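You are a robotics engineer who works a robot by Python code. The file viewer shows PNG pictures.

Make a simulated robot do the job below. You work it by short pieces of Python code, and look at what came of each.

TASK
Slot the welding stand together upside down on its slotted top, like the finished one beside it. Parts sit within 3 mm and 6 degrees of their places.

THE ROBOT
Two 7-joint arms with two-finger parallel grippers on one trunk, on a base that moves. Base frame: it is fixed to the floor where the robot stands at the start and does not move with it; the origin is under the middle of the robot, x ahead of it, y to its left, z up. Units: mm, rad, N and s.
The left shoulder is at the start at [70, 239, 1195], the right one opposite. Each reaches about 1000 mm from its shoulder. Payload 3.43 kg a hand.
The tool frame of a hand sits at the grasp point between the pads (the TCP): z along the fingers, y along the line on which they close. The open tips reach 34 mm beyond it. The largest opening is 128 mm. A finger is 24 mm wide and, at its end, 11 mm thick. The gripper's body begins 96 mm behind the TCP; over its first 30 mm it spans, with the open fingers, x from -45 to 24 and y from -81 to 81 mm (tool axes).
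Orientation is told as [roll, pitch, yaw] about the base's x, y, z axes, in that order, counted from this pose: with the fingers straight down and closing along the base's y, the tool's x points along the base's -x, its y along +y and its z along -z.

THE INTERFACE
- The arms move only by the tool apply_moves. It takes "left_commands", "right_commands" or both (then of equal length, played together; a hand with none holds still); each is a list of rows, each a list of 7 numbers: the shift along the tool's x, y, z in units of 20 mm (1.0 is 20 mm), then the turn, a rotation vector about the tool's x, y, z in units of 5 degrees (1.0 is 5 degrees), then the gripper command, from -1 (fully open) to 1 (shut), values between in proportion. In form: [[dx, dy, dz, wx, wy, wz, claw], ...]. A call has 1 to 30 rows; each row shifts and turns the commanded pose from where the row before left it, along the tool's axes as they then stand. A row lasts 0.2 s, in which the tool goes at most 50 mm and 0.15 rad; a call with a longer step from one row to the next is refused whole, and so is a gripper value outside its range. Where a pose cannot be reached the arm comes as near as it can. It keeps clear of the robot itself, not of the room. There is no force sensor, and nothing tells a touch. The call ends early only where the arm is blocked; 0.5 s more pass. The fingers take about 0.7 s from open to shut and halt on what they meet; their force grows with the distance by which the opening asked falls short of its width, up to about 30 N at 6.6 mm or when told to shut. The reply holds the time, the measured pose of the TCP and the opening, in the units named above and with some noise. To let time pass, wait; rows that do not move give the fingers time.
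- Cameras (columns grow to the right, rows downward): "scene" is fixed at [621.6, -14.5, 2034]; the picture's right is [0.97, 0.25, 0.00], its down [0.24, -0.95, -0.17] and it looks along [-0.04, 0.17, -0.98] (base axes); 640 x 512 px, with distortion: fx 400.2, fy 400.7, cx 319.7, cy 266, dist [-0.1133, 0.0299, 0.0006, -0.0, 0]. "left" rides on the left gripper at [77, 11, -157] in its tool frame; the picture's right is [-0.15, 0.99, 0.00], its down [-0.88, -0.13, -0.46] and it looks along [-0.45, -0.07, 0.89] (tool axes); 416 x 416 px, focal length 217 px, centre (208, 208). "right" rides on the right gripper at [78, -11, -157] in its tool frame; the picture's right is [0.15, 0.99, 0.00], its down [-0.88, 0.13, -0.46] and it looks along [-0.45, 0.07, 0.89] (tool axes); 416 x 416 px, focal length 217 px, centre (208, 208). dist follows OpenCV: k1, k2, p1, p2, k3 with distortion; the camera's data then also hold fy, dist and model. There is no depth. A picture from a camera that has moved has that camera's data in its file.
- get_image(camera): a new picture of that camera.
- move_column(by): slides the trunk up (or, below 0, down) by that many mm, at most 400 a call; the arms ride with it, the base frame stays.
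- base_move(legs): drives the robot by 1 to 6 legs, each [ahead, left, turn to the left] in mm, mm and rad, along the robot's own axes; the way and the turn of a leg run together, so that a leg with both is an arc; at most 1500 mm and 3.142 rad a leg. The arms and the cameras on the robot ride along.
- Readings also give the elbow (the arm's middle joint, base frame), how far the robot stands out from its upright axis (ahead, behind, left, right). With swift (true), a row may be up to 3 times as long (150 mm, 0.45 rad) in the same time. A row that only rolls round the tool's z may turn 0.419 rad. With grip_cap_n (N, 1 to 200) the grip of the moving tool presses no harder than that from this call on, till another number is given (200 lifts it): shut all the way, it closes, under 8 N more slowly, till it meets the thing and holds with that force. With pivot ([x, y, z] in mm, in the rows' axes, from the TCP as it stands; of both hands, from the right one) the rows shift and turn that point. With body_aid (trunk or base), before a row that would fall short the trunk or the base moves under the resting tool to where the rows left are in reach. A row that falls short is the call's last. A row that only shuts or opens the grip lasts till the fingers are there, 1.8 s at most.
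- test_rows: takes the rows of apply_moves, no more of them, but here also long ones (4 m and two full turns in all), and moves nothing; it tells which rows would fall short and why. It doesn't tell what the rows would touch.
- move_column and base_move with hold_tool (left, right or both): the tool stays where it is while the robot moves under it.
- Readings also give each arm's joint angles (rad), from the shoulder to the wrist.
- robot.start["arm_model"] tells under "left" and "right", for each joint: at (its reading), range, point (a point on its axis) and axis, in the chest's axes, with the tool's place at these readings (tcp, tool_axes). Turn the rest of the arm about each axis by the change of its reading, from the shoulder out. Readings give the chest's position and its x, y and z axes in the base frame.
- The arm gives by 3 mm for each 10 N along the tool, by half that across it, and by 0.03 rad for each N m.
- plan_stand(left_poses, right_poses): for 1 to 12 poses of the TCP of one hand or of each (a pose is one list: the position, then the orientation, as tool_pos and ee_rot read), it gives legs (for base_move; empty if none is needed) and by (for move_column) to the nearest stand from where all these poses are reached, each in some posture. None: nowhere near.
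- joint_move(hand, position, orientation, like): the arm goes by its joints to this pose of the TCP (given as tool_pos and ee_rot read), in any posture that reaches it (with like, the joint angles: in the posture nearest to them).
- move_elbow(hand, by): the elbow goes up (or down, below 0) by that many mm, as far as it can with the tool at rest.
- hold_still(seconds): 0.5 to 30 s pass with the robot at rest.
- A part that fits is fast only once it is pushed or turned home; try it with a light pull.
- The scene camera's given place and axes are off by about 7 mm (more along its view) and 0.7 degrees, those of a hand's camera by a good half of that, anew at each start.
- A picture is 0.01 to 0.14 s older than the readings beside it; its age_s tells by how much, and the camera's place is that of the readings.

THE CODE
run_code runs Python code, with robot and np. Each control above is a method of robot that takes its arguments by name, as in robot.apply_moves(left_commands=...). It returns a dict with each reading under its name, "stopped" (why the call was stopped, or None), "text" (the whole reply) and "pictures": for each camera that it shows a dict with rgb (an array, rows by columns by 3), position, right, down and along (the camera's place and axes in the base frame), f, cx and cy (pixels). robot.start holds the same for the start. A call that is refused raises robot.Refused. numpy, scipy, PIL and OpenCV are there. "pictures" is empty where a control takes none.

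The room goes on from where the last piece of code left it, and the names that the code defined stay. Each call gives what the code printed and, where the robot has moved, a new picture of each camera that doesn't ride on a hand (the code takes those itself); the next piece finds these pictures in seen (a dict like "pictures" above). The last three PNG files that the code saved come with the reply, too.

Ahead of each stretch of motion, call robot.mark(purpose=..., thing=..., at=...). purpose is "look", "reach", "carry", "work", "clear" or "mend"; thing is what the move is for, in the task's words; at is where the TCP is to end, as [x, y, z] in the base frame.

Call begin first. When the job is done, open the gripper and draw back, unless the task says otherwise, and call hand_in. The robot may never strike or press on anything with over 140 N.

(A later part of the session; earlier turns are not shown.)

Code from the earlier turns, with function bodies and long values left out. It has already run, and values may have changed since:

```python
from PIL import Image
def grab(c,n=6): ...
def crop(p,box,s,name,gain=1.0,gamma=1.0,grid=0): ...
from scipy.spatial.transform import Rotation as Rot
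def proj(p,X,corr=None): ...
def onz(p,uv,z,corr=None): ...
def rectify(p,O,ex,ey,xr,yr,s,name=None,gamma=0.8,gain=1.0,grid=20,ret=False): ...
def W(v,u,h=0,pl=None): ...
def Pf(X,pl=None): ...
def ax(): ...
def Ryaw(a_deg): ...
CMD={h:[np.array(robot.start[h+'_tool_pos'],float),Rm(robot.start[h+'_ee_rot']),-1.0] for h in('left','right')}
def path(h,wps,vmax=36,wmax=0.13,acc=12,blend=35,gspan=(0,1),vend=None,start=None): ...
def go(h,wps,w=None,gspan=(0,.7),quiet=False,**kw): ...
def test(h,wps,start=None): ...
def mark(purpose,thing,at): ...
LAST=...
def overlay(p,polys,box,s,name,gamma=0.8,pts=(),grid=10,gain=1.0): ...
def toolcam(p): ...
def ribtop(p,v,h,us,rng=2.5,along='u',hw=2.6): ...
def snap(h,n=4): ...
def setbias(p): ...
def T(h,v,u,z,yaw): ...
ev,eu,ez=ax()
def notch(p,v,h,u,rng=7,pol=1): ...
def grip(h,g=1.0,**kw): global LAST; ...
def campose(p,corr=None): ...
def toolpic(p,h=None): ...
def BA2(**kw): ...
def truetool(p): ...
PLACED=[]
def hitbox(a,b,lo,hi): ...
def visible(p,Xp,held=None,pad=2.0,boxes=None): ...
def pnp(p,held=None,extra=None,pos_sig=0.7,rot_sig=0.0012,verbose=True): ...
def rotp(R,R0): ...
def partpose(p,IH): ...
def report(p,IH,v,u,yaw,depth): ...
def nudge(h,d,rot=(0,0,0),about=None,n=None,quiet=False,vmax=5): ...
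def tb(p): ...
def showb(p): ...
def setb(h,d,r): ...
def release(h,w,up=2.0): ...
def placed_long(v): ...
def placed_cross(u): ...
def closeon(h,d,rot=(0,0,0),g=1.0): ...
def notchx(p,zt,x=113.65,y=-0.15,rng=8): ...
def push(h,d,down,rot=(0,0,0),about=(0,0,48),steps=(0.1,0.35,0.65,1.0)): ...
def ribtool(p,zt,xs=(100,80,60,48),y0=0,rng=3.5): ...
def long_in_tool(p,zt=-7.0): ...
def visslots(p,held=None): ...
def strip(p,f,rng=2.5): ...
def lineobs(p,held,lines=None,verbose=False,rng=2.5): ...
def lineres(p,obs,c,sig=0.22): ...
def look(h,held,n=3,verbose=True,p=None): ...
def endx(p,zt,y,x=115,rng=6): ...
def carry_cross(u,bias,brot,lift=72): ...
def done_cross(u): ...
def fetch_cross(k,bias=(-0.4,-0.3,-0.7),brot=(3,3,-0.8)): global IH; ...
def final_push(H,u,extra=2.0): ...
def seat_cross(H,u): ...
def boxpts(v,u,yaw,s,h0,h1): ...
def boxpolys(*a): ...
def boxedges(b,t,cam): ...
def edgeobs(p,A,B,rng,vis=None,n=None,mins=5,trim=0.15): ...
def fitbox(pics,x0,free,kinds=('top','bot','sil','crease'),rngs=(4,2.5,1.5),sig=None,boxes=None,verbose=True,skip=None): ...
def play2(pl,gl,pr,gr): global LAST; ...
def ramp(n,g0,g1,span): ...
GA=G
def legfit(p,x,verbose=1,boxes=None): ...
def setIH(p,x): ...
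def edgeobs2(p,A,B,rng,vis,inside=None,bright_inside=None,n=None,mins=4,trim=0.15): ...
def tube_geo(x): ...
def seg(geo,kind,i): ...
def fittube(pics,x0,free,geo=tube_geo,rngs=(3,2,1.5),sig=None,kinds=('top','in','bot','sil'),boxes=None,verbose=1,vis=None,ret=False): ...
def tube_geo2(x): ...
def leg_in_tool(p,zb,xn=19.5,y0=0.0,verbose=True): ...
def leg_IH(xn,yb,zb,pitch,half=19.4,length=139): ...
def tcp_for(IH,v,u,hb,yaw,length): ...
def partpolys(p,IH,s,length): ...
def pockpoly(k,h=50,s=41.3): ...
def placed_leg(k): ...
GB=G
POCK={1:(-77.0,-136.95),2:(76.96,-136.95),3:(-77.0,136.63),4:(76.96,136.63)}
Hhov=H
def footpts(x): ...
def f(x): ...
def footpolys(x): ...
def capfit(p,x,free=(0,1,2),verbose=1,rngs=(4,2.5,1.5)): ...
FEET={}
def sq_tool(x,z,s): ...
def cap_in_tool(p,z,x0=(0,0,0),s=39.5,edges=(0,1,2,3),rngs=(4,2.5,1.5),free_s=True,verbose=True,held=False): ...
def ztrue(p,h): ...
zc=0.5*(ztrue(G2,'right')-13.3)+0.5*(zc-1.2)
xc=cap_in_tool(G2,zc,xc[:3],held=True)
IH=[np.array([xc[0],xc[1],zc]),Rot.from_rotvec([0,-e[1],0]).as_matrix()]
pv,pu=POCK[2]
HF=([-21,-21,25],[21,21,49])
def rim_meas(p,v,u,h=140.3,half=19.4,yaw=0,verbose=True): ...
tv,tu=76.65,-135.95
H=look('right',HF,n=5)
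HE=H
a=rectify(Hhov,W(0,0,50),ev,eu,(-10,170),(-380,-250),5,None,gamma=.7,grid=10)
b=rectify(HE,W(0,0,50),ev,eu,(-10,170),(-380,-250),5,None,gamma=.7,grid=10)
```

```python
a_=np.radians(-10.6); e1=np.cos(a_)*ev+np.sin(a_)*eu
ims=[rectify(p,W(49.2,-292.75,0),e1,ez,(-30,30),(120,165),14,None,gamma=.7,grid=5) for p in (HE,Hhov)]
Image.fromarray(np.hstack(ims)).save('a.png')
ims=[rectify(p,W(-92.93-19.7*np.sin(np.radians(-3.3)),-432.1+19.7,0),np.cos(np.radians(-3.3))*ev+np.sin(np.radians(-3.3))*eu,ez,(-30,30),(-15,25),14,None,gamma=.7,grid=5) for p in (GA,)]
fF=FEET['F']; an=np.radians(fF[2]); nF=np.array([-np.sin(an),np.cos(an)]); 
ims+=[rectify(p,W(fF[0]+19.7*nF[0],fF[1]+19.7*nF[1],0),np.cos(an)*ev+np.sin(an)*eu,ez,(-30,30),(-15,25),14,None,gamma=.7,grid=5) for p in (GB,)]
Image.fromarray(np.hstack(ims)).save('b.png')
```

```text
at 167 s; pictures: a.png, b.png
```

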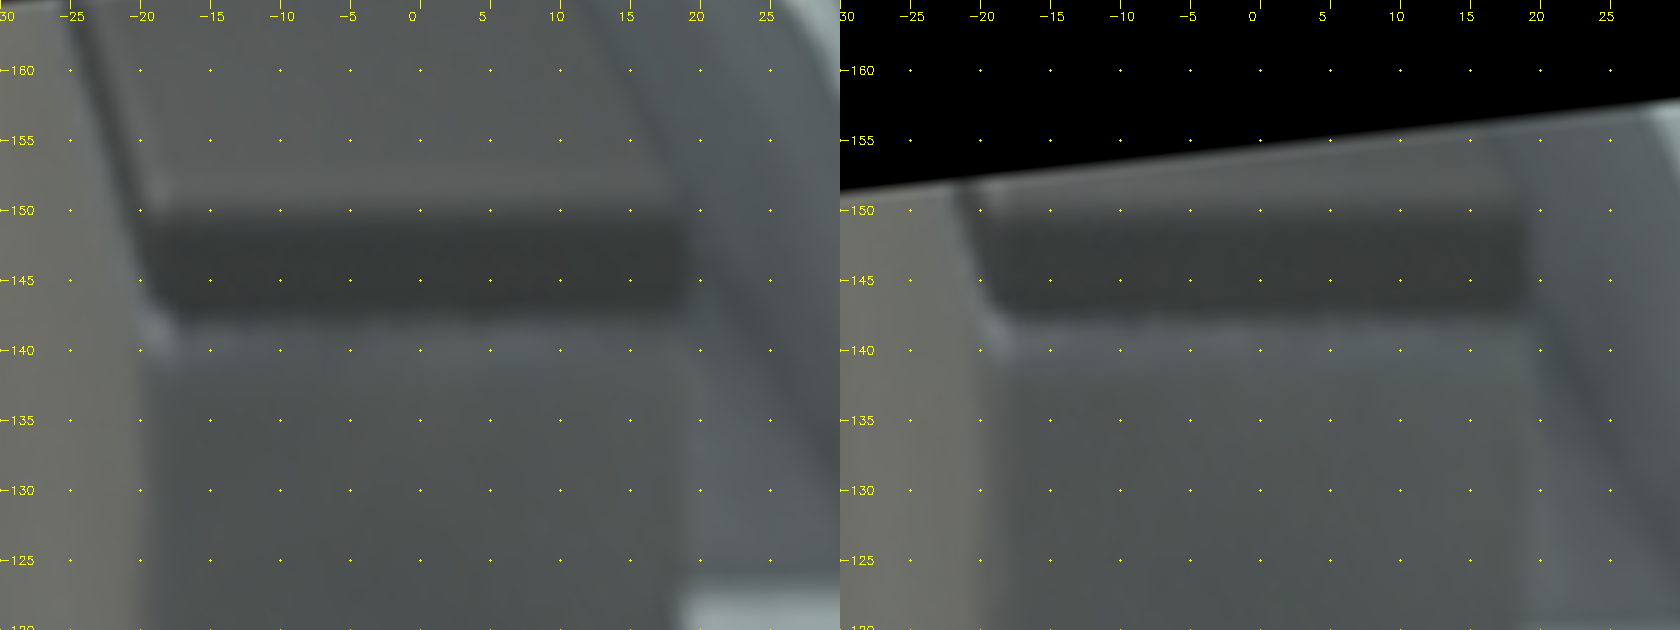

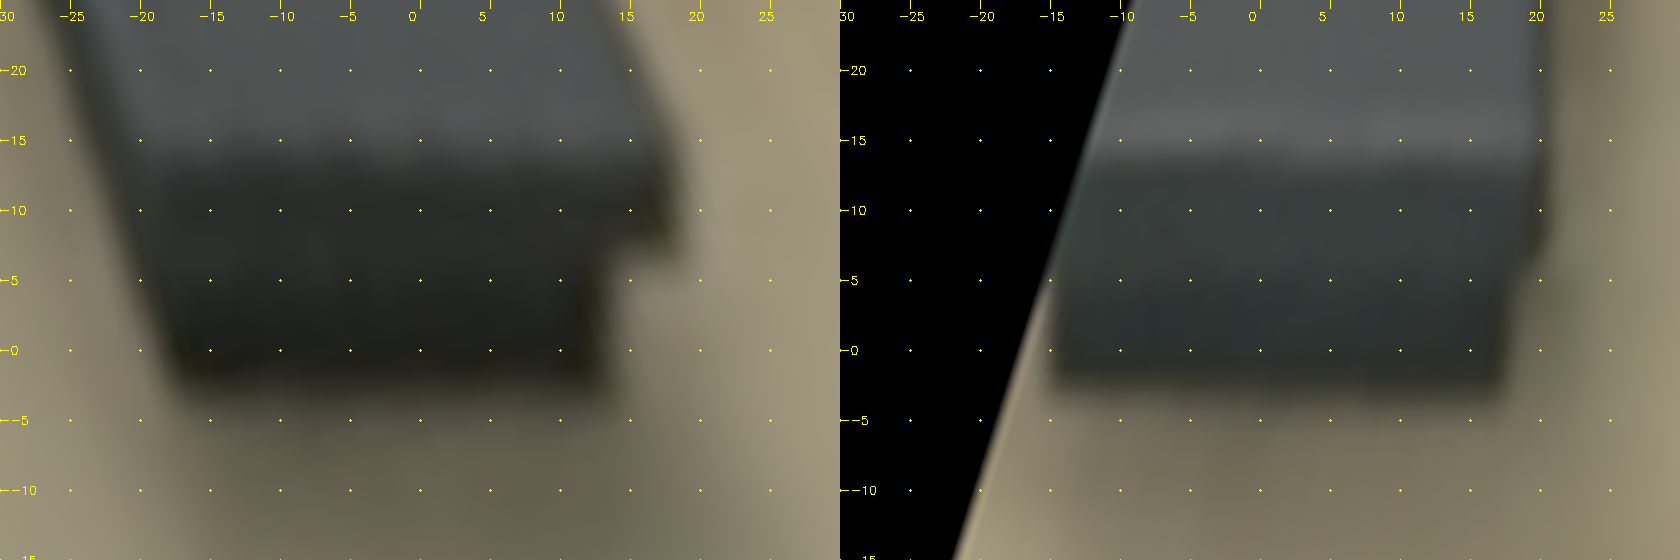

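```python
def placed_foot(k): PLACED.append(([POCK[k][0]-20,POCK[k][1]-20,140],[POCK[k][0]+20,POCK[k][1]+20,150]))
mark('clear','foot',W(pv,pu,205))
release('right',58,up=5.0); placed_foot(2)
fF=FEET['F'].copy(); yF=fF[2]-90
setb('right',[-0.2,-0.8,0.9],[0,-1,0]); c=CMD['right']
wps=[(c[0]+[0,0,36],c[1]),T('right',fF[0],fF[1],205,yF),T('right',fF[0],fF[1],40.3,yF)]
r=test('right',wps)
mark('reach','foot',W(fF[0],fF[1],40.3))
ps=path('right',wps,blend=22,vend=8)
print(np.array([Pf(p[0]) for p in ps])[:, :].T.round())
if 'short' not in r['text']:
    go('right',wps,blend=22,vend=8)
    G=snap('right',5); showb(G); GF=G
    zc=ztrue(G,'right')-13.3; print(zc)
    xc=cap_in_tool(G,zc,np.array([0,0,0.]))
    overlay(toolpic(G),[sq_tool(xc,zc,xc[3])],(0,0,416,300),3,'a.png',grid=20);
    overlay(toolpic(G),[sq_tool(xc,zc,xc[3])],(160,130,270,230),10,'b.png',grid=10,gamma=.7);
```

```text
every row is in reach
[[  78.   77.   68.   55.   41.   28.   14.    1.  -13.  -26.  -40.  -53.  -67.  -80.  -85.  -85.  -85.  -85.  -85.  -85.  -85.]
 [-134. -136. -157. -190. -224. -257. -290. -323. -356. -389. -422. -455. -488. -520. -533. -533. -533. -533. -533. -533. -533.]
 [ 184.  202.  211.  210.  210.  209.  208.  208.  207.  207.  206.  205.  205.  203.  181.  145.  109.   80.   58.   45.   39.]]
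right t=172.5 vuh=[ -87.33 -534.43   39.11] rp=[-5. -4.] yaw=-63.00 w=58.1 | meas-cmd [-2.49 -1.74 -0.29] rot(mrad) [-5.83  1.64  1.8 ] stop=None
true [ -86.22 -534.1    40.92] bias [-1.38 -1.4   1.52] [-3.4   1.6   3.35]
26.527517670278687
cap x,y [-1.16  2.02] yaw deg -0.66 side 40.0 [(0, 9, np.float64(0.21)), (1, 9, np.float64(-0.38)), (2, 9, np.float64(0.38)), (3, 9, np.float64(-0.24))]
at 172 s; pictures: scene, a.png, b.png
```

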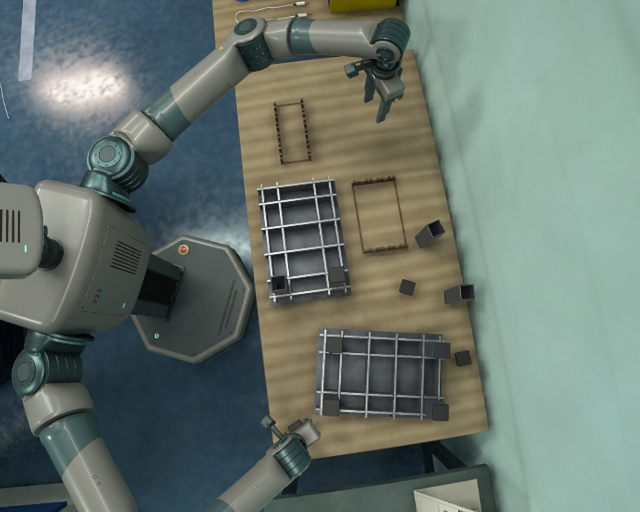

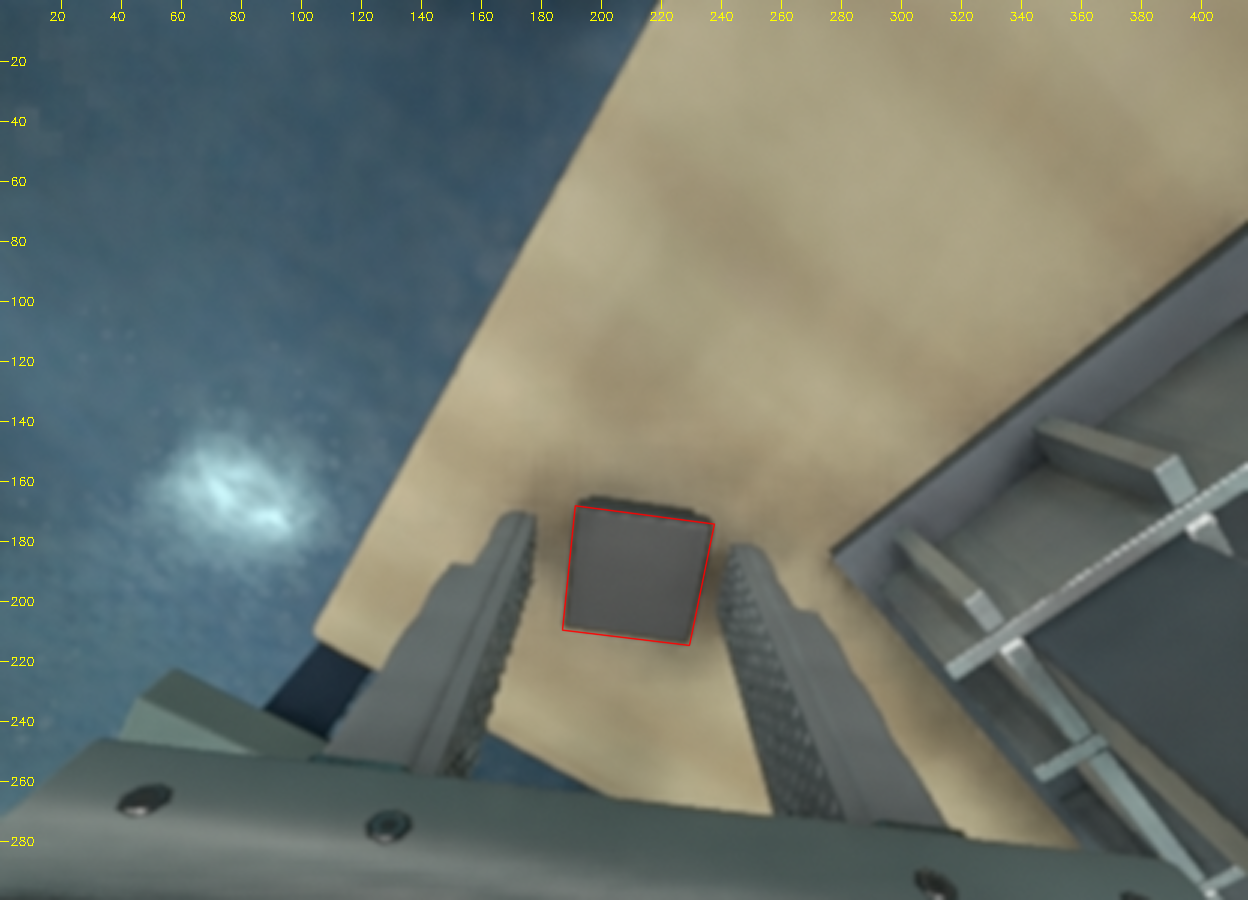

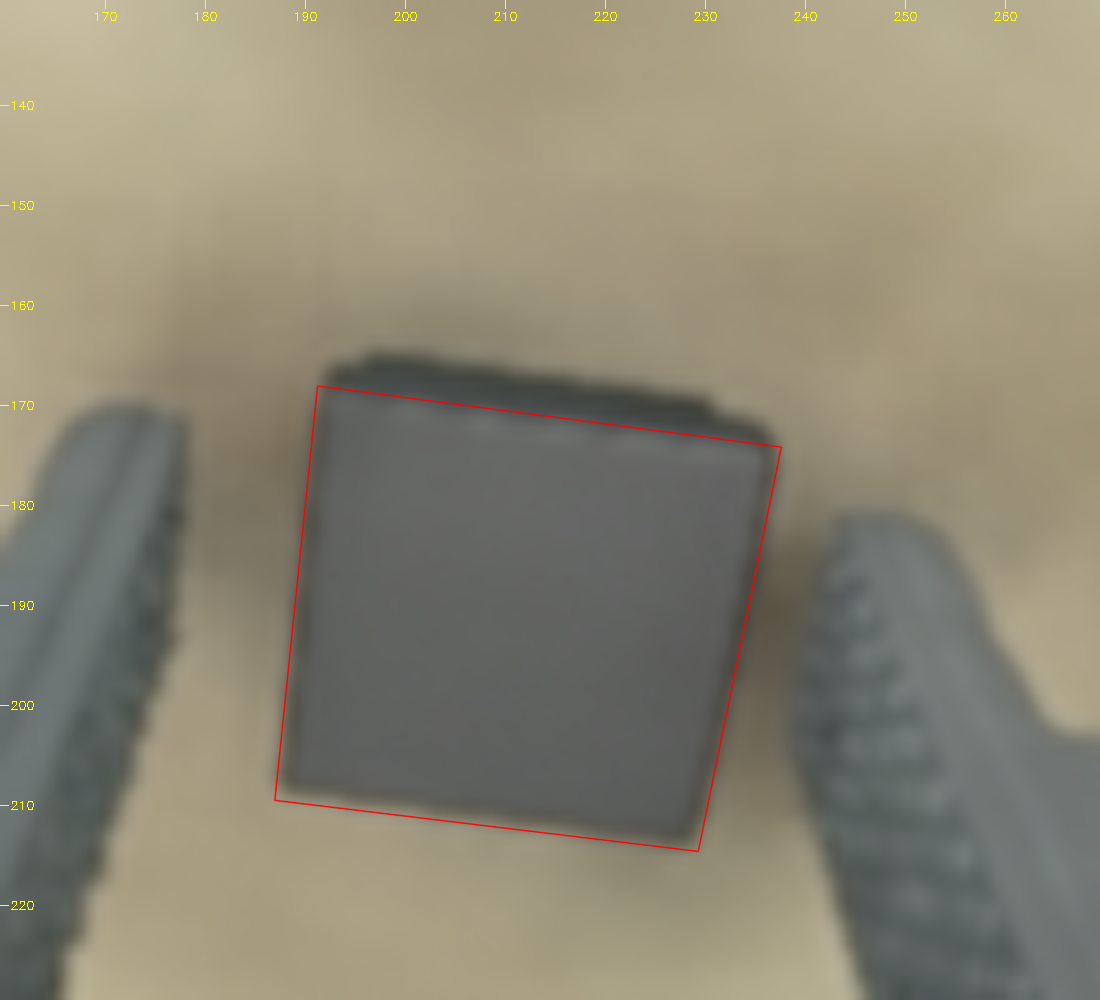

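```python
def tool2plate(h,x): return np.array(ax())@(CMD[h][1]@np.array(x,float))
closeon('right',tool2plate('right',[xc[0]*.8,xc[1]-0.2,-0.6]),rot=[0,0,-xc[2]*1000*0.7])
G2=snap('right',5); showb(G2)
zc=0.5*(ztrue(G2,'right')-13.3)+0.5*(zc+0.6); print(zc)
xc=cap_in_tool(G2,zc,np.zeros(3),held=True)
e=np.mean([Rot.from_matrix(Ryaw(yF).T@R).as_rotvec() for R in (truetool(G2)[1],truetool(G)[1],G2['tool'][1])],0); print(e*1000)
IH=[np.array([xc[0]+0.1,0.07,zc]),Rot.from_rotvec([0,-e[1],0]).as_matrix()]
pv,pu=POCK[1]; tv,tu=-76.8,-136.7; tp,Rp=tcp_for(IH,tv,tu,144.5,0,20.3); print(tp)
setb('right',[-0.7,-1.7,0.9],[0,1,-0.5]); c=CMD['right']
wps=[(c[0]+[0,0,165],c[1]),T('right',tp[0],tp[1],tp[2]+16,Rp),T('right',*tp,Rp)]
r=test('right',wps)
if 'short' not in r['text'] and 38<LAST['right_width']<41:
    mark('carry','foot',W(pv,pu,177))
    go('right',wps,blend=30,vend=5,acc=10)
    H=look('right',HF,n=6); showb(H); d,rr=report(H,IH,tv,tu,0,20.3)
    xh=cap_in_tool(H,zc,xc[:3],held=True); rim_meas(H,tv,tu,h=140.6)
    crop(H,(160,130,270,230),10,'b.png',grid=10,gamma=.7)
```

```text
right t=174.0 vuh=[ -83.49 -532.42   41.61] rp=[-5.  3.] yaw=-62.60 w=39.0 | meas-cmd [-0.7   0.28  1.62] rot(mrad) [0.37 4.82 0.74] stop=None
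true [ -84.07 -533.38   40.84] bias [-1.28 -0.69  0.84] [0.76 4.   2.86]
27.330715038532883
cap x,y [-0.47  0.16] yaw deg 0.36 side 39.89 [(0, 9, np.float64(0.08)), (1, 4, np.float64(-0.29)), (2, 9, np.float64(0.05)), (3, 4, np.float64(-0.42))]
[ 4.33  1.36 -7.7 ]
[ -77.14 -136.77  192.13]
every row is in reach
right t=179.0 vuh=[ -76.48 -136.1   190.51] rp=[ 2. -4.] yaw=0.02 w=39.0 | meas-cmd [-0.04 -1.03 -0.72] rot(mrad) [ 2.   -4.36 -0.11] stop=None
pnp slots [] rms 0.38 dc [-2.12 -0.99  0.1  -0.82 -0.91 -0.12]
lines [('u', -100.1, 7, -100.14), ('u', -53.88, 2, -53.82), ('v', -113.75, 2, -113.73), ('v', -37.75, 3, -37.76), ('v', 113.25, 9, 113.32), ('v', 160.02, 7, 159.84), ('v', 37.95, 7, 38.16)]
true [ -77.34 -136.78  191.54] bias [-0.91 -1.71  0.31] [ 2.69 -3.52 -1.33]
part bottom off [  0.01   0.11 143.91] top [ -76.88 -136.64  164.21] rot mrad [ 2.69 -4.52 -0.83]
cap x,y [-0.51  0.34] yaw deg -0.05 side 39.35 [(0, 9, np.float64(0.03)), (1, 4, np.float64(-0.26)), (2, 9, np.float64(0.04)), (3, 4, np.float64(-0.47))]
   side -1 [-19.32 -19.41 -19.52 -19.47 -19.44 -19.61 -19.85]
   side 1 [19.99 19.51 19.52 19.44 19.35 18.88 18.63]
rim centre [ -76.4  -137.03  140.6 ] width 38.91
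at 179 s; pictures: scene, b.png
```

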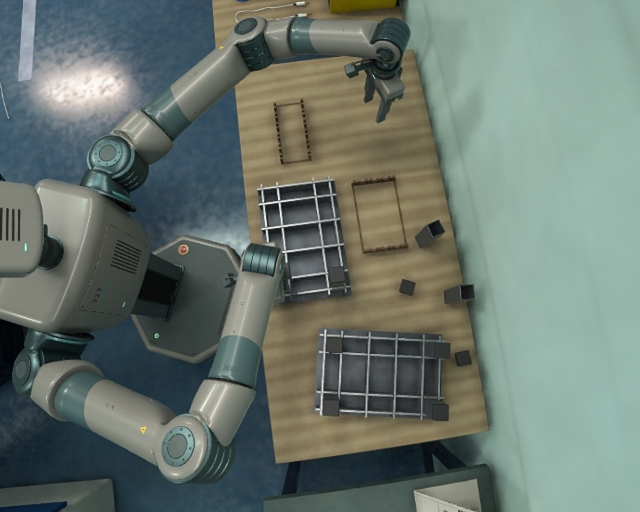

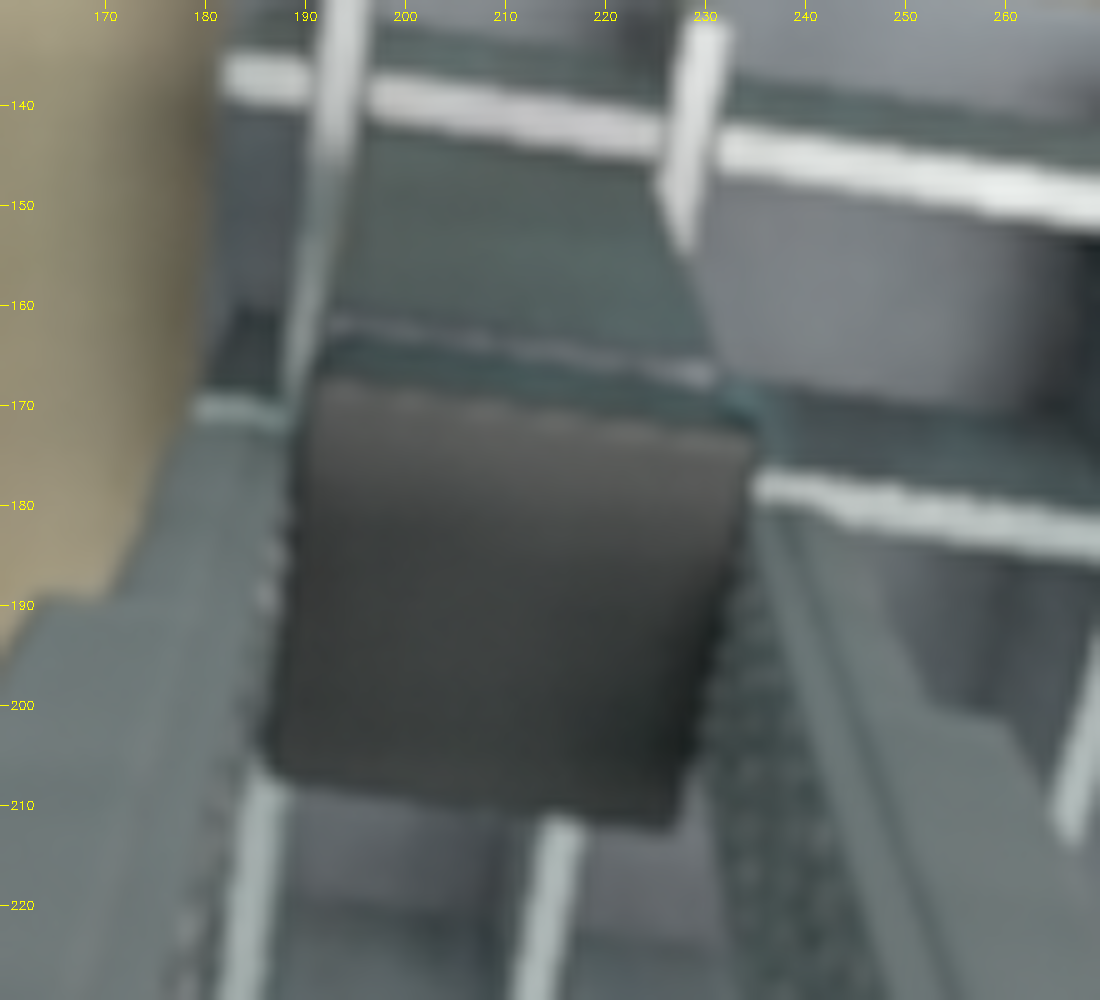

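```python
import inspect
mark('work','foot',W(pv,pu,177.4))
push('right',[0.2,-0.1],7.8,steps=(.3,.65,1))
H=look('right',HF); d,rr=report(H,IH,tv,tu,0,20.3); showb(H)
x=cap_in_tool(H,zc,xc[:3],held=True)
from PIL import Image
Image.fromarray(H['rgb'].astype(np.uint8)).resize((1040,1040),Image.BICUBIC).save('a.png')
```

```text
right t=180.1 vuh=[ -76.46 -136.86  183.81] rp=[ 1. -4.] yaw=-0.04 w=39.0 | meas-cmd [-0.22 -1.69  0.38] rot(mrad) [ 1.   -4.36 -1.11] stop=None
pnp slots [] rms 0.36 dc [-1.7  -0.83  0.54 -0.44 -0.52 -0.19]
lines [('u', -100.1, 8, -100.12), ('u', -53.88, 2, -53.85), ('v', -113.75, 2, -113.81), ('v', -37.75, 3, -37.76), ('v', 113.25, 8, 113.39), ('v', 160.02, 5, 159.78), ('v', 37.95, 7, 38.23)]
part bottom off [  0.21  -0.88 137.45] top [ -76.67 -137.62  157.75] rot mrad [ 1.68 -4.09 -0.25]
true [ -77.12 -137.73  185.08] bias [-0.88 -2.56  1.65] [ 1.68 -3.09 -0.75]
cap x,y [-0.51  0.87] yaw deg 0.52 side 39.24 [(0, 9, np.float64(-0.07)), (1, 4, np.float64(0.2)), (2, 9, np.float64(-0.03)), (3, 4, np.float64(0.31))]
at 180 s; pictures: scene, a.png
```

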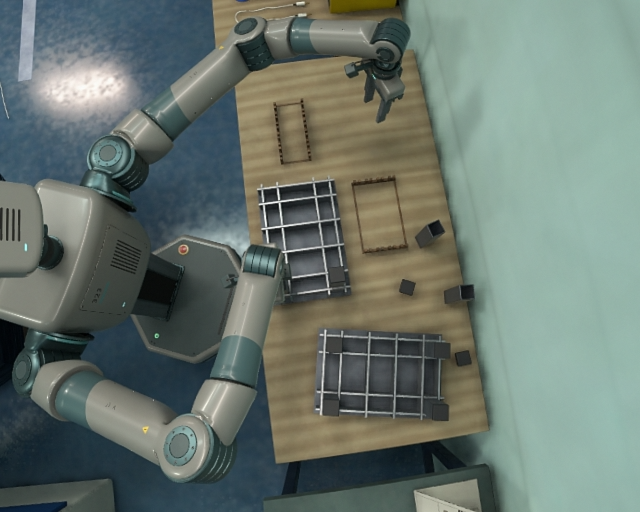

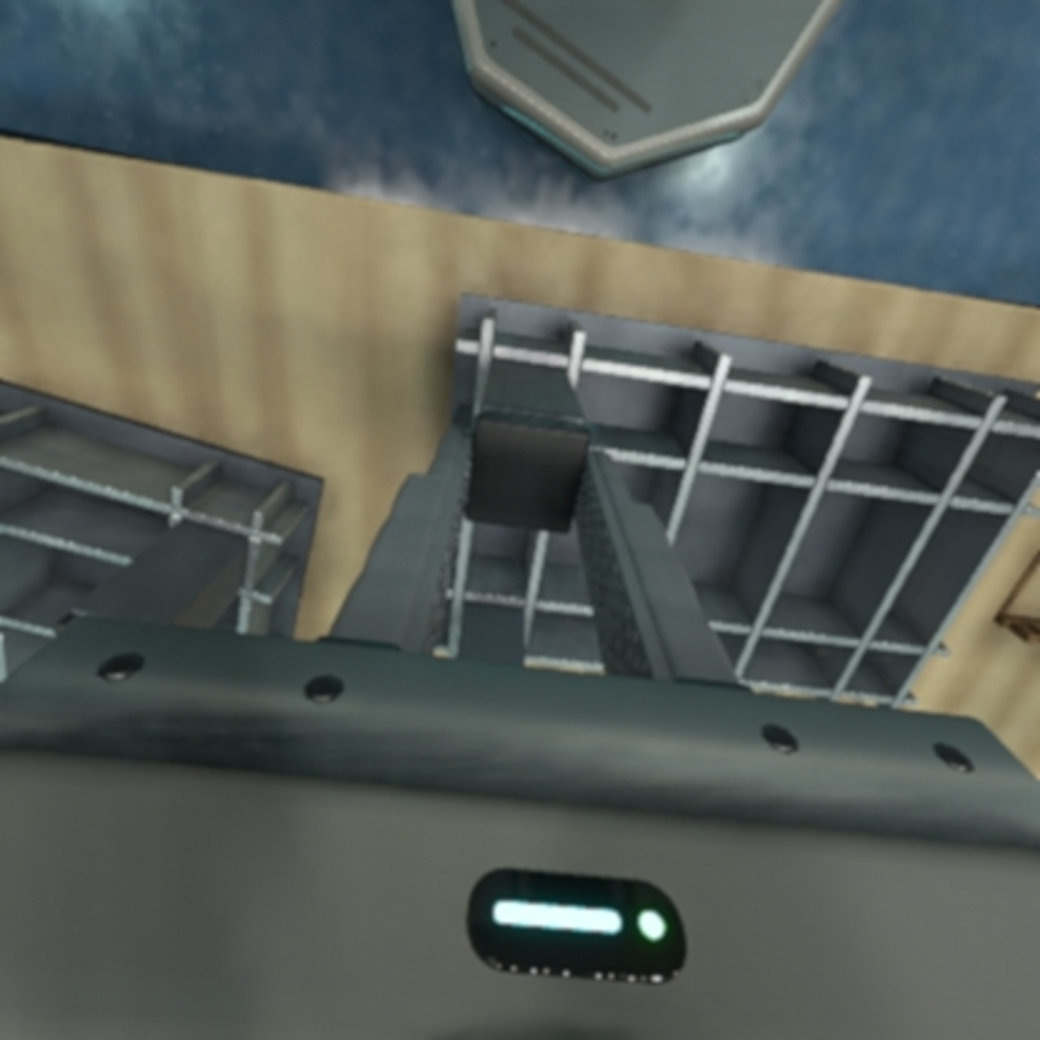

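```python
push('right',[0,0.2],9.0,steps=(.3,.6,.85,1))
H=look('right',HF); d,rr=report(H,IH,tv,tu,0,20.3); showb(H); print('z',ztrue(H,'right'),Pf(CMD['right'][0]))
x=cap_in_tool(H,zc,xc[:3],held=True)
Image.fromarray(H['rgb'].astype(np.uint8)).resize((1040,1040),Image.BICUBIC).save('a.png')
```

```text
right t=181.4 vuh=[ -75.7  -136.3   177.81] rp=[ 1. -2.] yaw=-0.04 w=39.0 | meas-cmd [ 0.54 -1.33  3.38] rot(mrad) [ 1.   -2.36 -1.12] stop=None
pnp slots [] rms 0.53 dc [-1.58 -1.72  0.15 -0.05  0.14  1.43]
lines [('u', -100.1, 7, -100.04), ('u', -53.88, 3, -53.88), ('u', 53.82, 2, 53.82), ('v', -113.75, 2, -113.81), ('v', -37.75, 3, -37.79), ('v', 113.25, 6, 113.49), ('v', 160.02, 5, 159.65), ('v', 37.95, 7, 38.27)]
part bottom off [  1.07  -0.93 130.6 ] top [ -75.79 -137.66  150.9 ] rot mrad [ 1.49 -2.98 -0.34]
true [ -76.21 -137.77  178.23] bias [ 0.03 -2.8   3.8 ] [ 1.49 -1.98 -0.84]
z 176.84294302534803 [ -76.24 -134.97  174.43]
cap x,y [-0.39 -0.18] yaw deg -0.4 side 39.59 [(0, 9, np.float64(-0.0)), (1, 4, np.float64(-0.18)), (2, 9, np.float64(0.06)), (3, 3, np.float64(-0.34))]
at 181 s; pictures: scene, a.png
```

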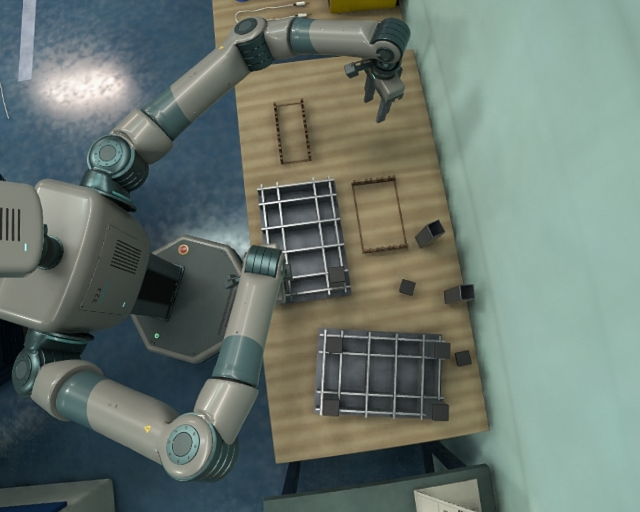

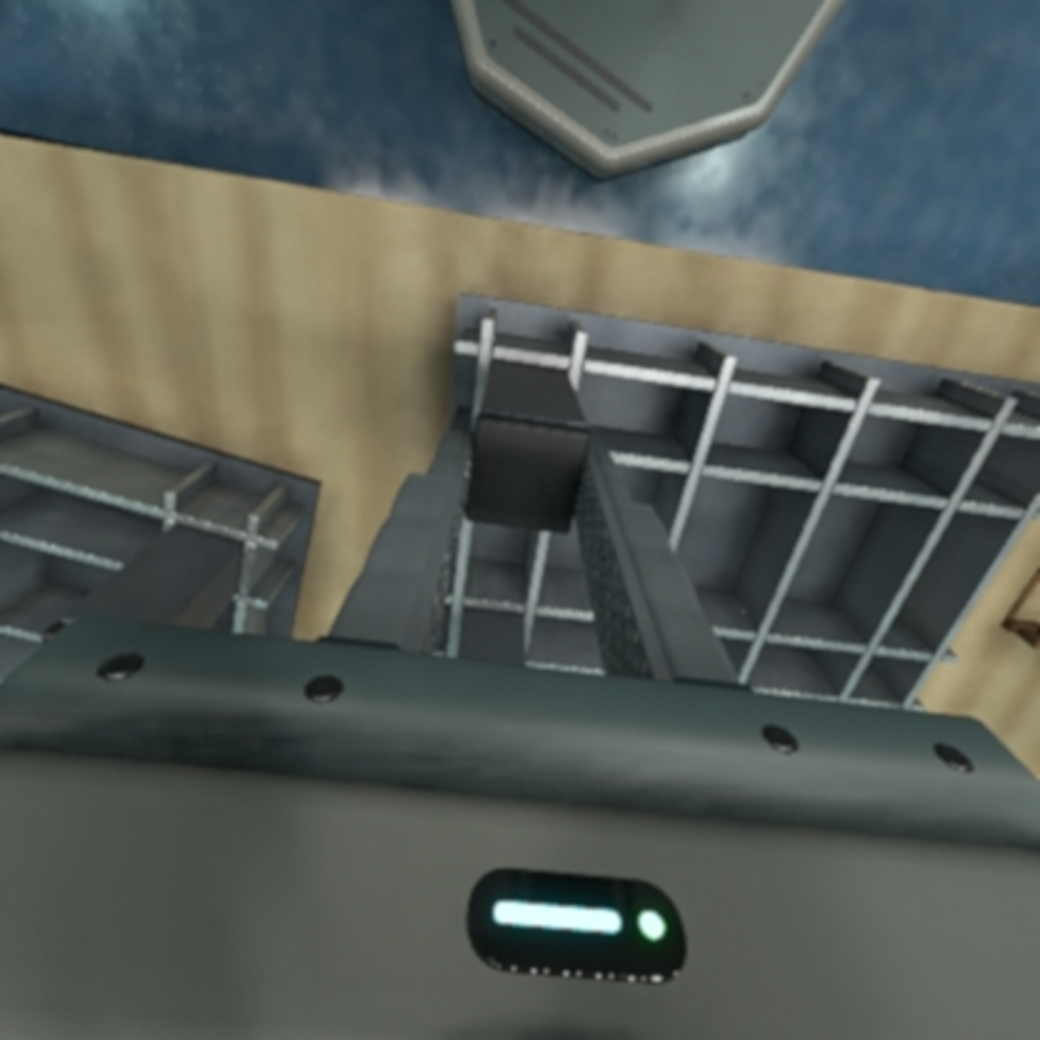

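```python
print({k:v for k,v in LAST.items() if k not in('pictures','text')})
S=grab('scene',3)
for nm,px,zs in [('cart corner',(265,500),(700,850,1000)),('cart far',(490,466),(700,850,1000)),('bench',(112,481),(700,850,1000)),('table corner',(276,463),(847,)),('table leg',(288,490),(0,300))]:
    for z in zs:
        X=onz(S,np.array([px],float),z)[0]; print(nm,z,X,Pf(X))
Image.fromarray(S['rgb'].astype(np.uint8)).resize((1600,1280),Image.BICUBIC).save('a.png')
```

```text
{'stopped': None, 'time_s': 181.4, 'left_tool_pos': [608.5, 610.4, 1069.5], 'left_ee_rot': [-0.005, 0.0, 0.716], 'left_width': 58.1, 'left_joint angles': [1.529, 1.121, -1.159, 1.262, 1.435, -1.915, 0.829], 'left_elbow': [284.2, 614.3, 1198.2], 'right_tool_pos': [478.5, 89.6, 1031.8], 'right_ee_rot': [0.001, -0.002, 0.384], 'right_width': 39.0, 'right_joint angles': [1.981, 0.077, -1.824, 1.829, -1.22, 1.267, -1.878], 'right_elbow': [468.3, -241.8, 1358.0], "right joints allow a turn about the tool's z of": [3.84, -1.222], 'trunk travel left (down, up)': [-675.0, 265.0], 'robot x, y, heading': [-1.7, -2.3, 0.002], 'stands out': [669.0, 299.0, 693.0, 309.0], 'chest position': [5.1, 3.0, 1195.2], 'chest axes': [[1.0, 0.0, -0.0039], [0.0, 1.0, -0.0024], [0.0039, 0.0024, 1.0]]}
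cart corner 700 577.0622666025508 [ 198.56  278.57 -276.92]
cart corner 850 581.8373748358471 [ 204.78  281.2  -272.15]
cart corner 1000 586.6124830691433 [ 211.    283.83 -267.37]
cart far 700 1251.165476096186 [1076.34  650.49  397.18]
cart far 850 1179.3252618550046 [982.79 610.86 325.34]
cart far 1000 1107.485047613823 [889.25 571.22 253.5 ]
bench 700 80.9634607837645 [-447.43    4.85 -773.02]
bench 850 142.12276872375054 [-367.79   38.59 -711.86]
bench 1000 203.28207666373652 [-288.16   72.34 -650.7 ]
table corner 847 585.7115132042533 [ 209.82  283.34 -268.27]
table leg 0 650.2780226904847 [ 293.9   318.96 -203.71]
table leg 300 645.6435963848385 [ 287.86  316.4  -208.34]
at 181 s; pictures: a.png
```

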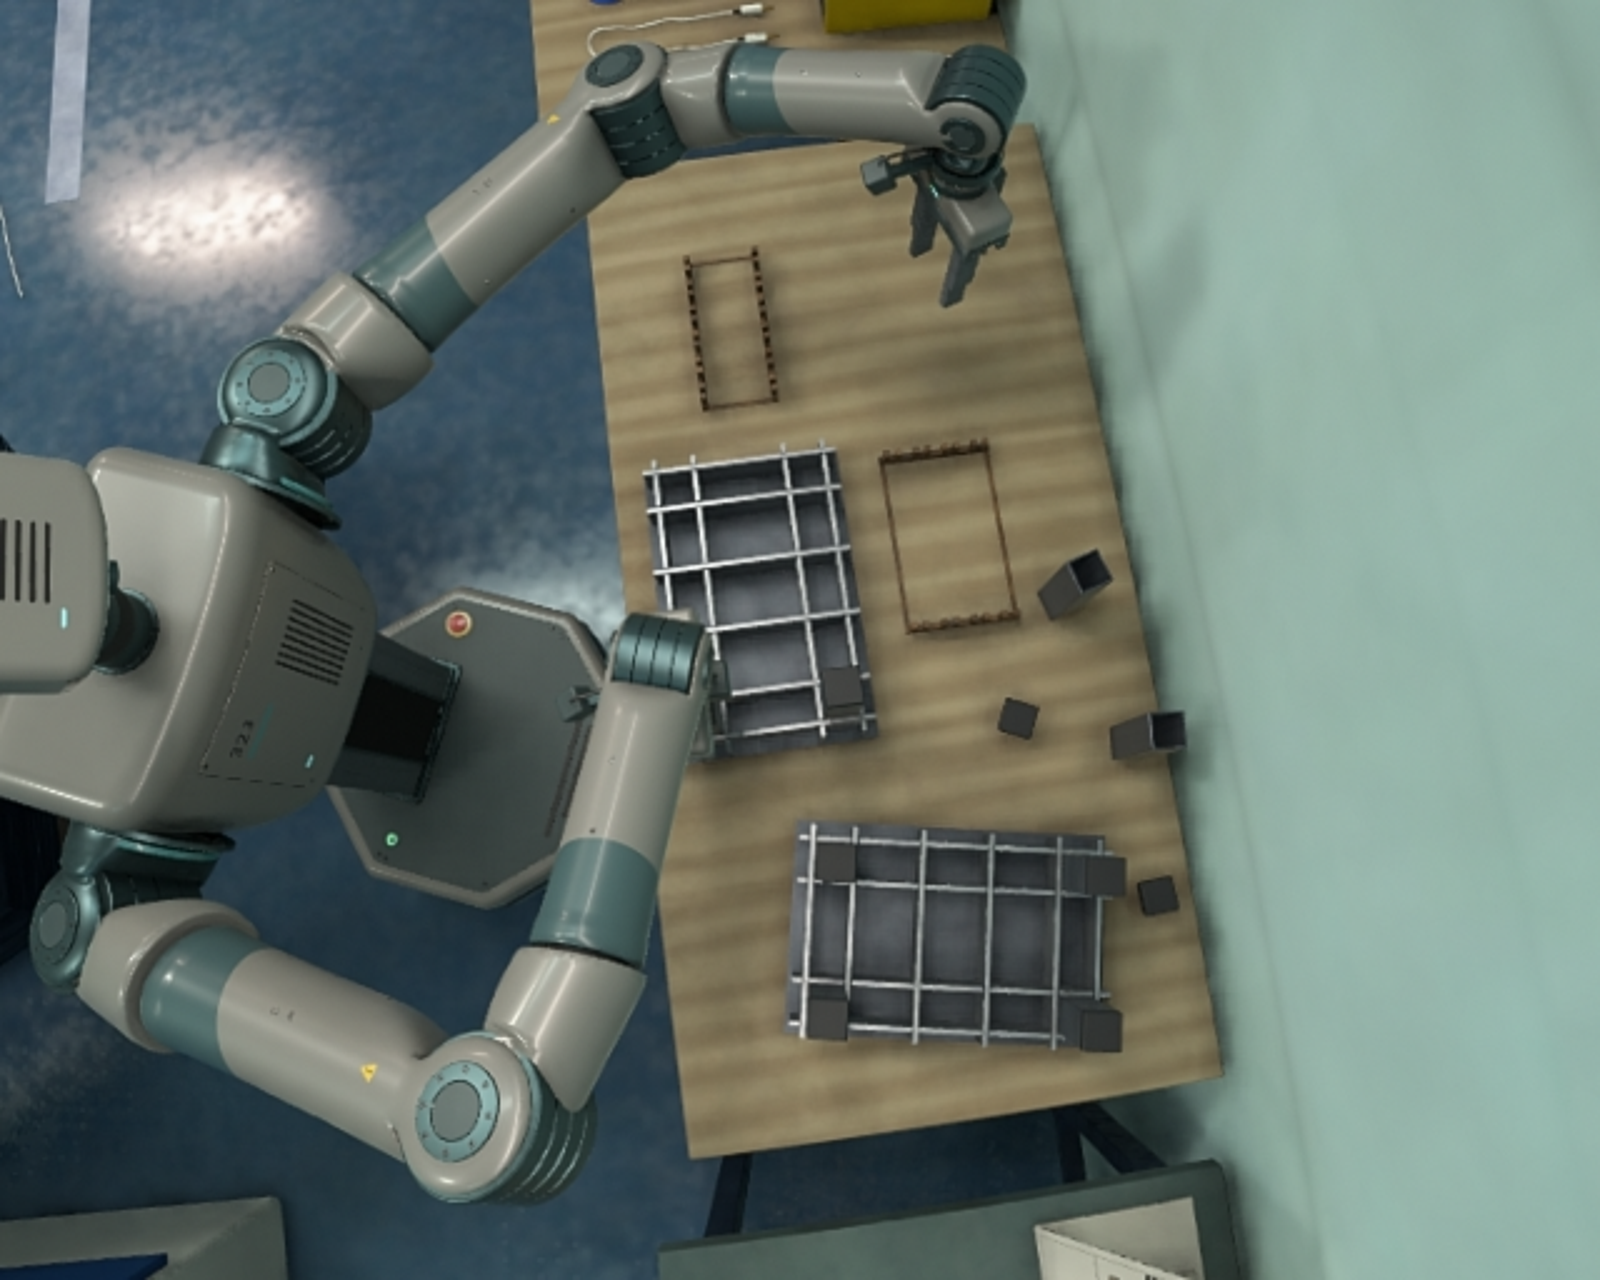

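```python
for nm,px,zs in [('cart corner',(265,500),(700,850,1000)),('cart far',(490,466),(700,850,1000)),('bench',(112,481),(0,200,400,700,850,1000)),('benchL',(0,489),(0,200,400,700,850,1000)),('table corner',(276,463),(847,)),('table leg',(288,490),(0,300))]:
    for z in zs:
        X=np.ravel(onz(S,np.array([px],float),z)); print(nm,z,X,Pf(X))
Image.fromarray(robot.start['pictures']['scene']['rgb'].astype(np.uint8)).resize((1600,1280),Image.BICUBIC).save('a.png')
print(robot.start['pictures'].keys())
```

```text
cart corner 700 [ 577.06 -560.95  700.  ] [-228.42 -776.3  -153.99]
cart corner 850 [ 581.84 -498.41  850.  ] [-200.53 -720.13   -3.99]
cart corner 1000 [ 586.61 -435.87 1000.  ] [-172.64 -663.95  146.01]
cart far 700 [1251.17 -289.56  700.  ] [ 498.26 -777.67 -153.99]
cart far 850 [1179.33 -257.86  850.  ] [ 443.56 -721.33   -3.99]
cart far 1000 [1107.49 -226.17 1000.  ] [ 388.86 -665.    146.01]
bench 0 [-204.45 -980.91   -0.  ] [-1110.41  -872.36  -853.99]
bench 200 [-122.9  -884.84  200.  ] [-998.78 -813.91 -653.99]
bench 400 [ -41.36 -788.77  400.  ] [-887.14 -755.45 -453.99]
bench 700 [  80.96 -644.66  700.  ] [-719.69 -667.76 -153.99]
bench 850 [ 142.12 -572.61  850.  ] [-635.96 -623.92   -3.99]
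bench 1000 [ 203.28 -500.55 1000.  ] [-552.24 -580.08  146.01]
benchL 0 [ -769.55 -1198.83     0.  ] [-1715.99  -862.33  -853.99]
benchL 200 [ -632.05 -1081.18   200.  ] [-1544.39  -804.87  -653.99]
benchL 400 [-494.54 -963.53  400.  ] [-1372.79  -747.41  -453.99]
benchL 700 [-288.29 -787.05  700.  ] [-1115.39  -661.21  -153.99]
benchL 850 [-185.16 -698.82  850.  ] [-986.69 -618.11   -3.99]
benchL 1000 [ -82.04 -610.58 1000.  ] [-857.99 -575.01  146.01]
table corner 847 [ 585.71 -392.68  847.  ] [-157.27 -623.58   -6.99]
table leg 0 [ 650.28 -777.77    0.  ] [ -241.91 -1004.76  -853.99]
table leg 300 [ 645.64 -663.84  300.  ] [-203.46 -897.41 -553.99]
dict_keys(['scene', 'right', 'left'])
at 181 s; pictures: a.png
```

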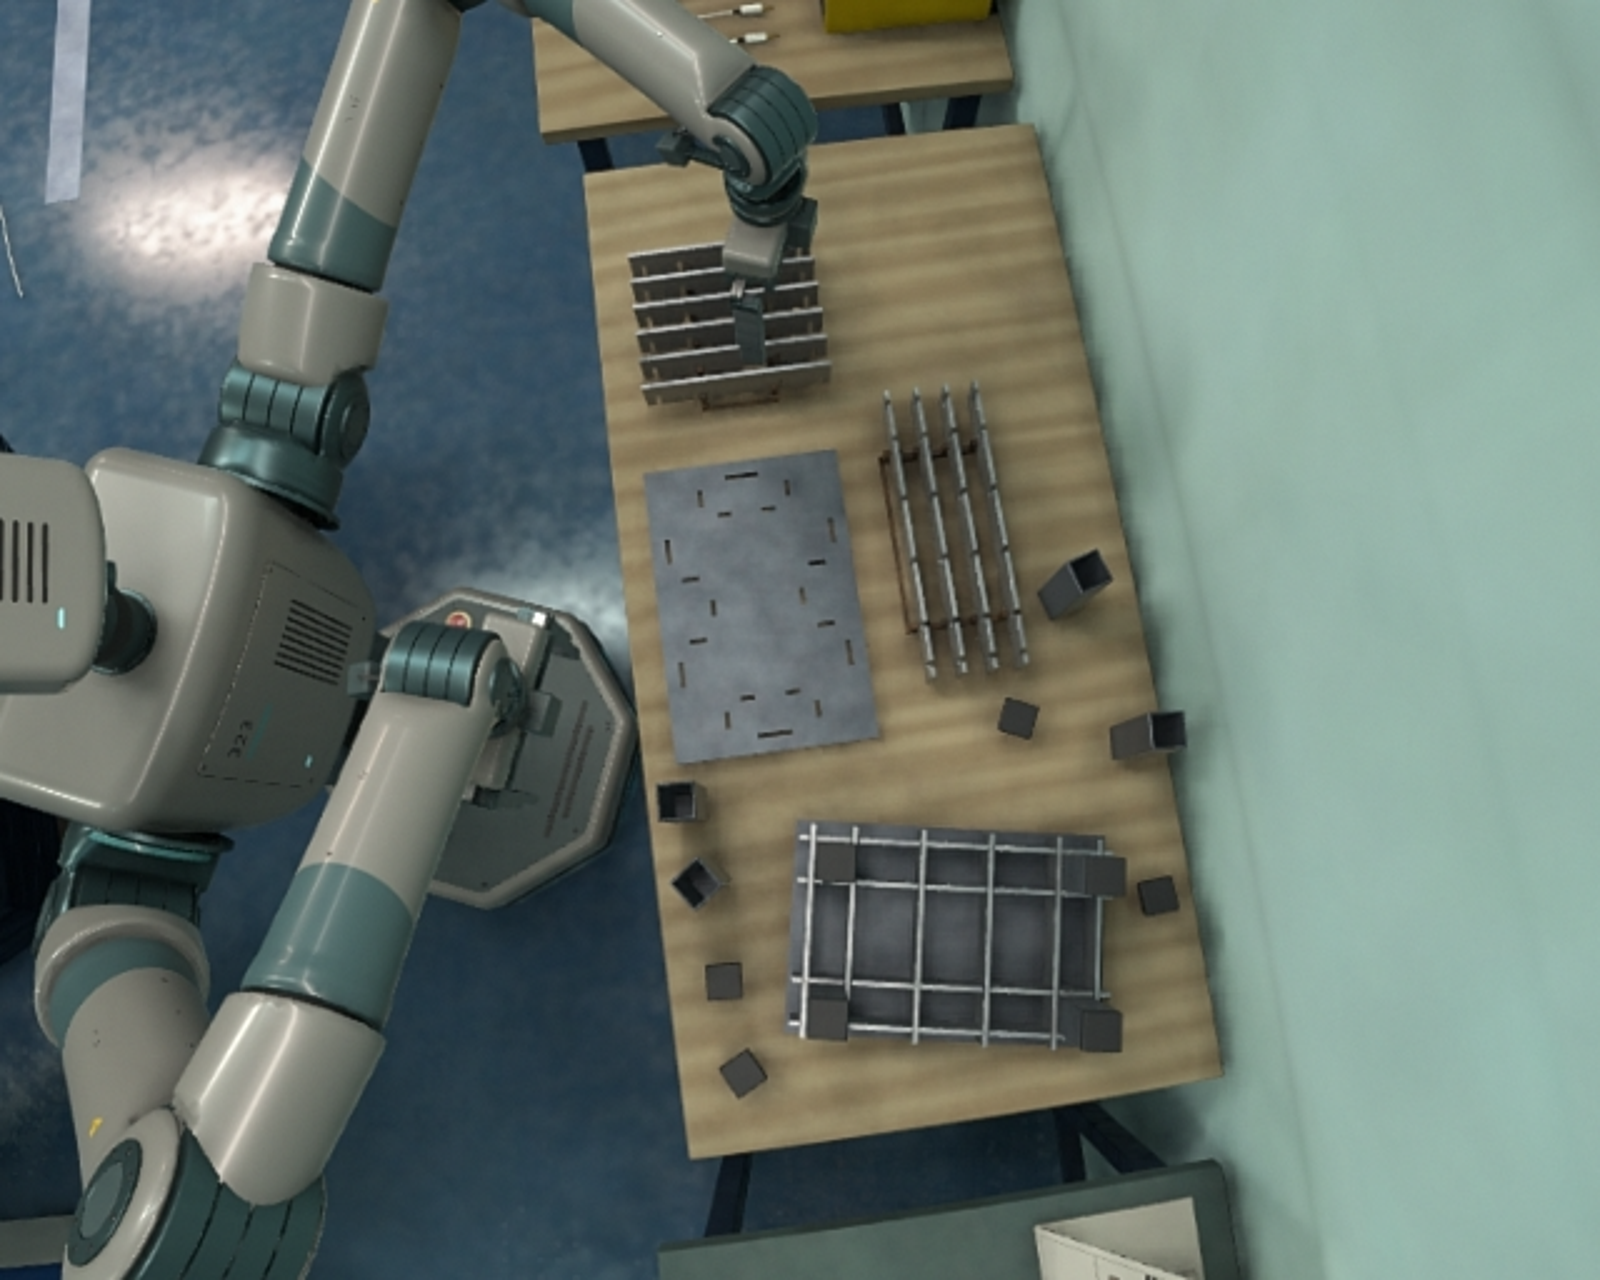

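```python
S=grab('scene',8)
from PIL import ImageDraw
a=S['rgb'].astype(float)[430:512,0:200]; a=np.clip((a/150)**0.8*255,0,255)
im=Image.fromarray(a.astype(np.uint8)).resize((1800,738),Image.BICUBIC); dr=ImageDraw.Draw(im)
X=np.ravel(onz(S,np.array([[111.5,480]]),0.))
P=proj(S,np.array([[X[0],X[1],z] for z in (0,50,100,200,300)])); print(P)
for q in P: x,y=(q[0]+.5)*9,(q[1]-430+.5)*9; dr.ellipse([x-3,y-3,x+3,y+3],fill='red')
im.save('a.png')
Image.fromarray(robot.start['pictures']['right']['rgb'].astype(np.uint8)).resize((832,832),Image.BICUBIC).save('b.png')
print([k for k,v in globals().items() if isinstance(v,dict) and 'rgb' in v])
```

```text
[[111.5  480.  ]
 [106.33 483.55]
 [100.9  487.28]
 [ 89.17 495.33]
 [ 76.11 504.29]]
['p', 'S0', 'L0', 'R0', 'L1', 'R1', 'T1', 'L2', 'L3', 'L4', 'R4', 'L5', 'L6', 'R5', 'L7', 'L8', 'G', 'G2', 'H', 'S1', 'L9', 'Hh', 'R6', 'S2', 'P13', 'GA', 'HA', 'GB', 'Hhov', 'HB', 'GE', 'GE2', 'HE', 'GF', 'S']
at 181 s; pictures: a.png, b.png
```

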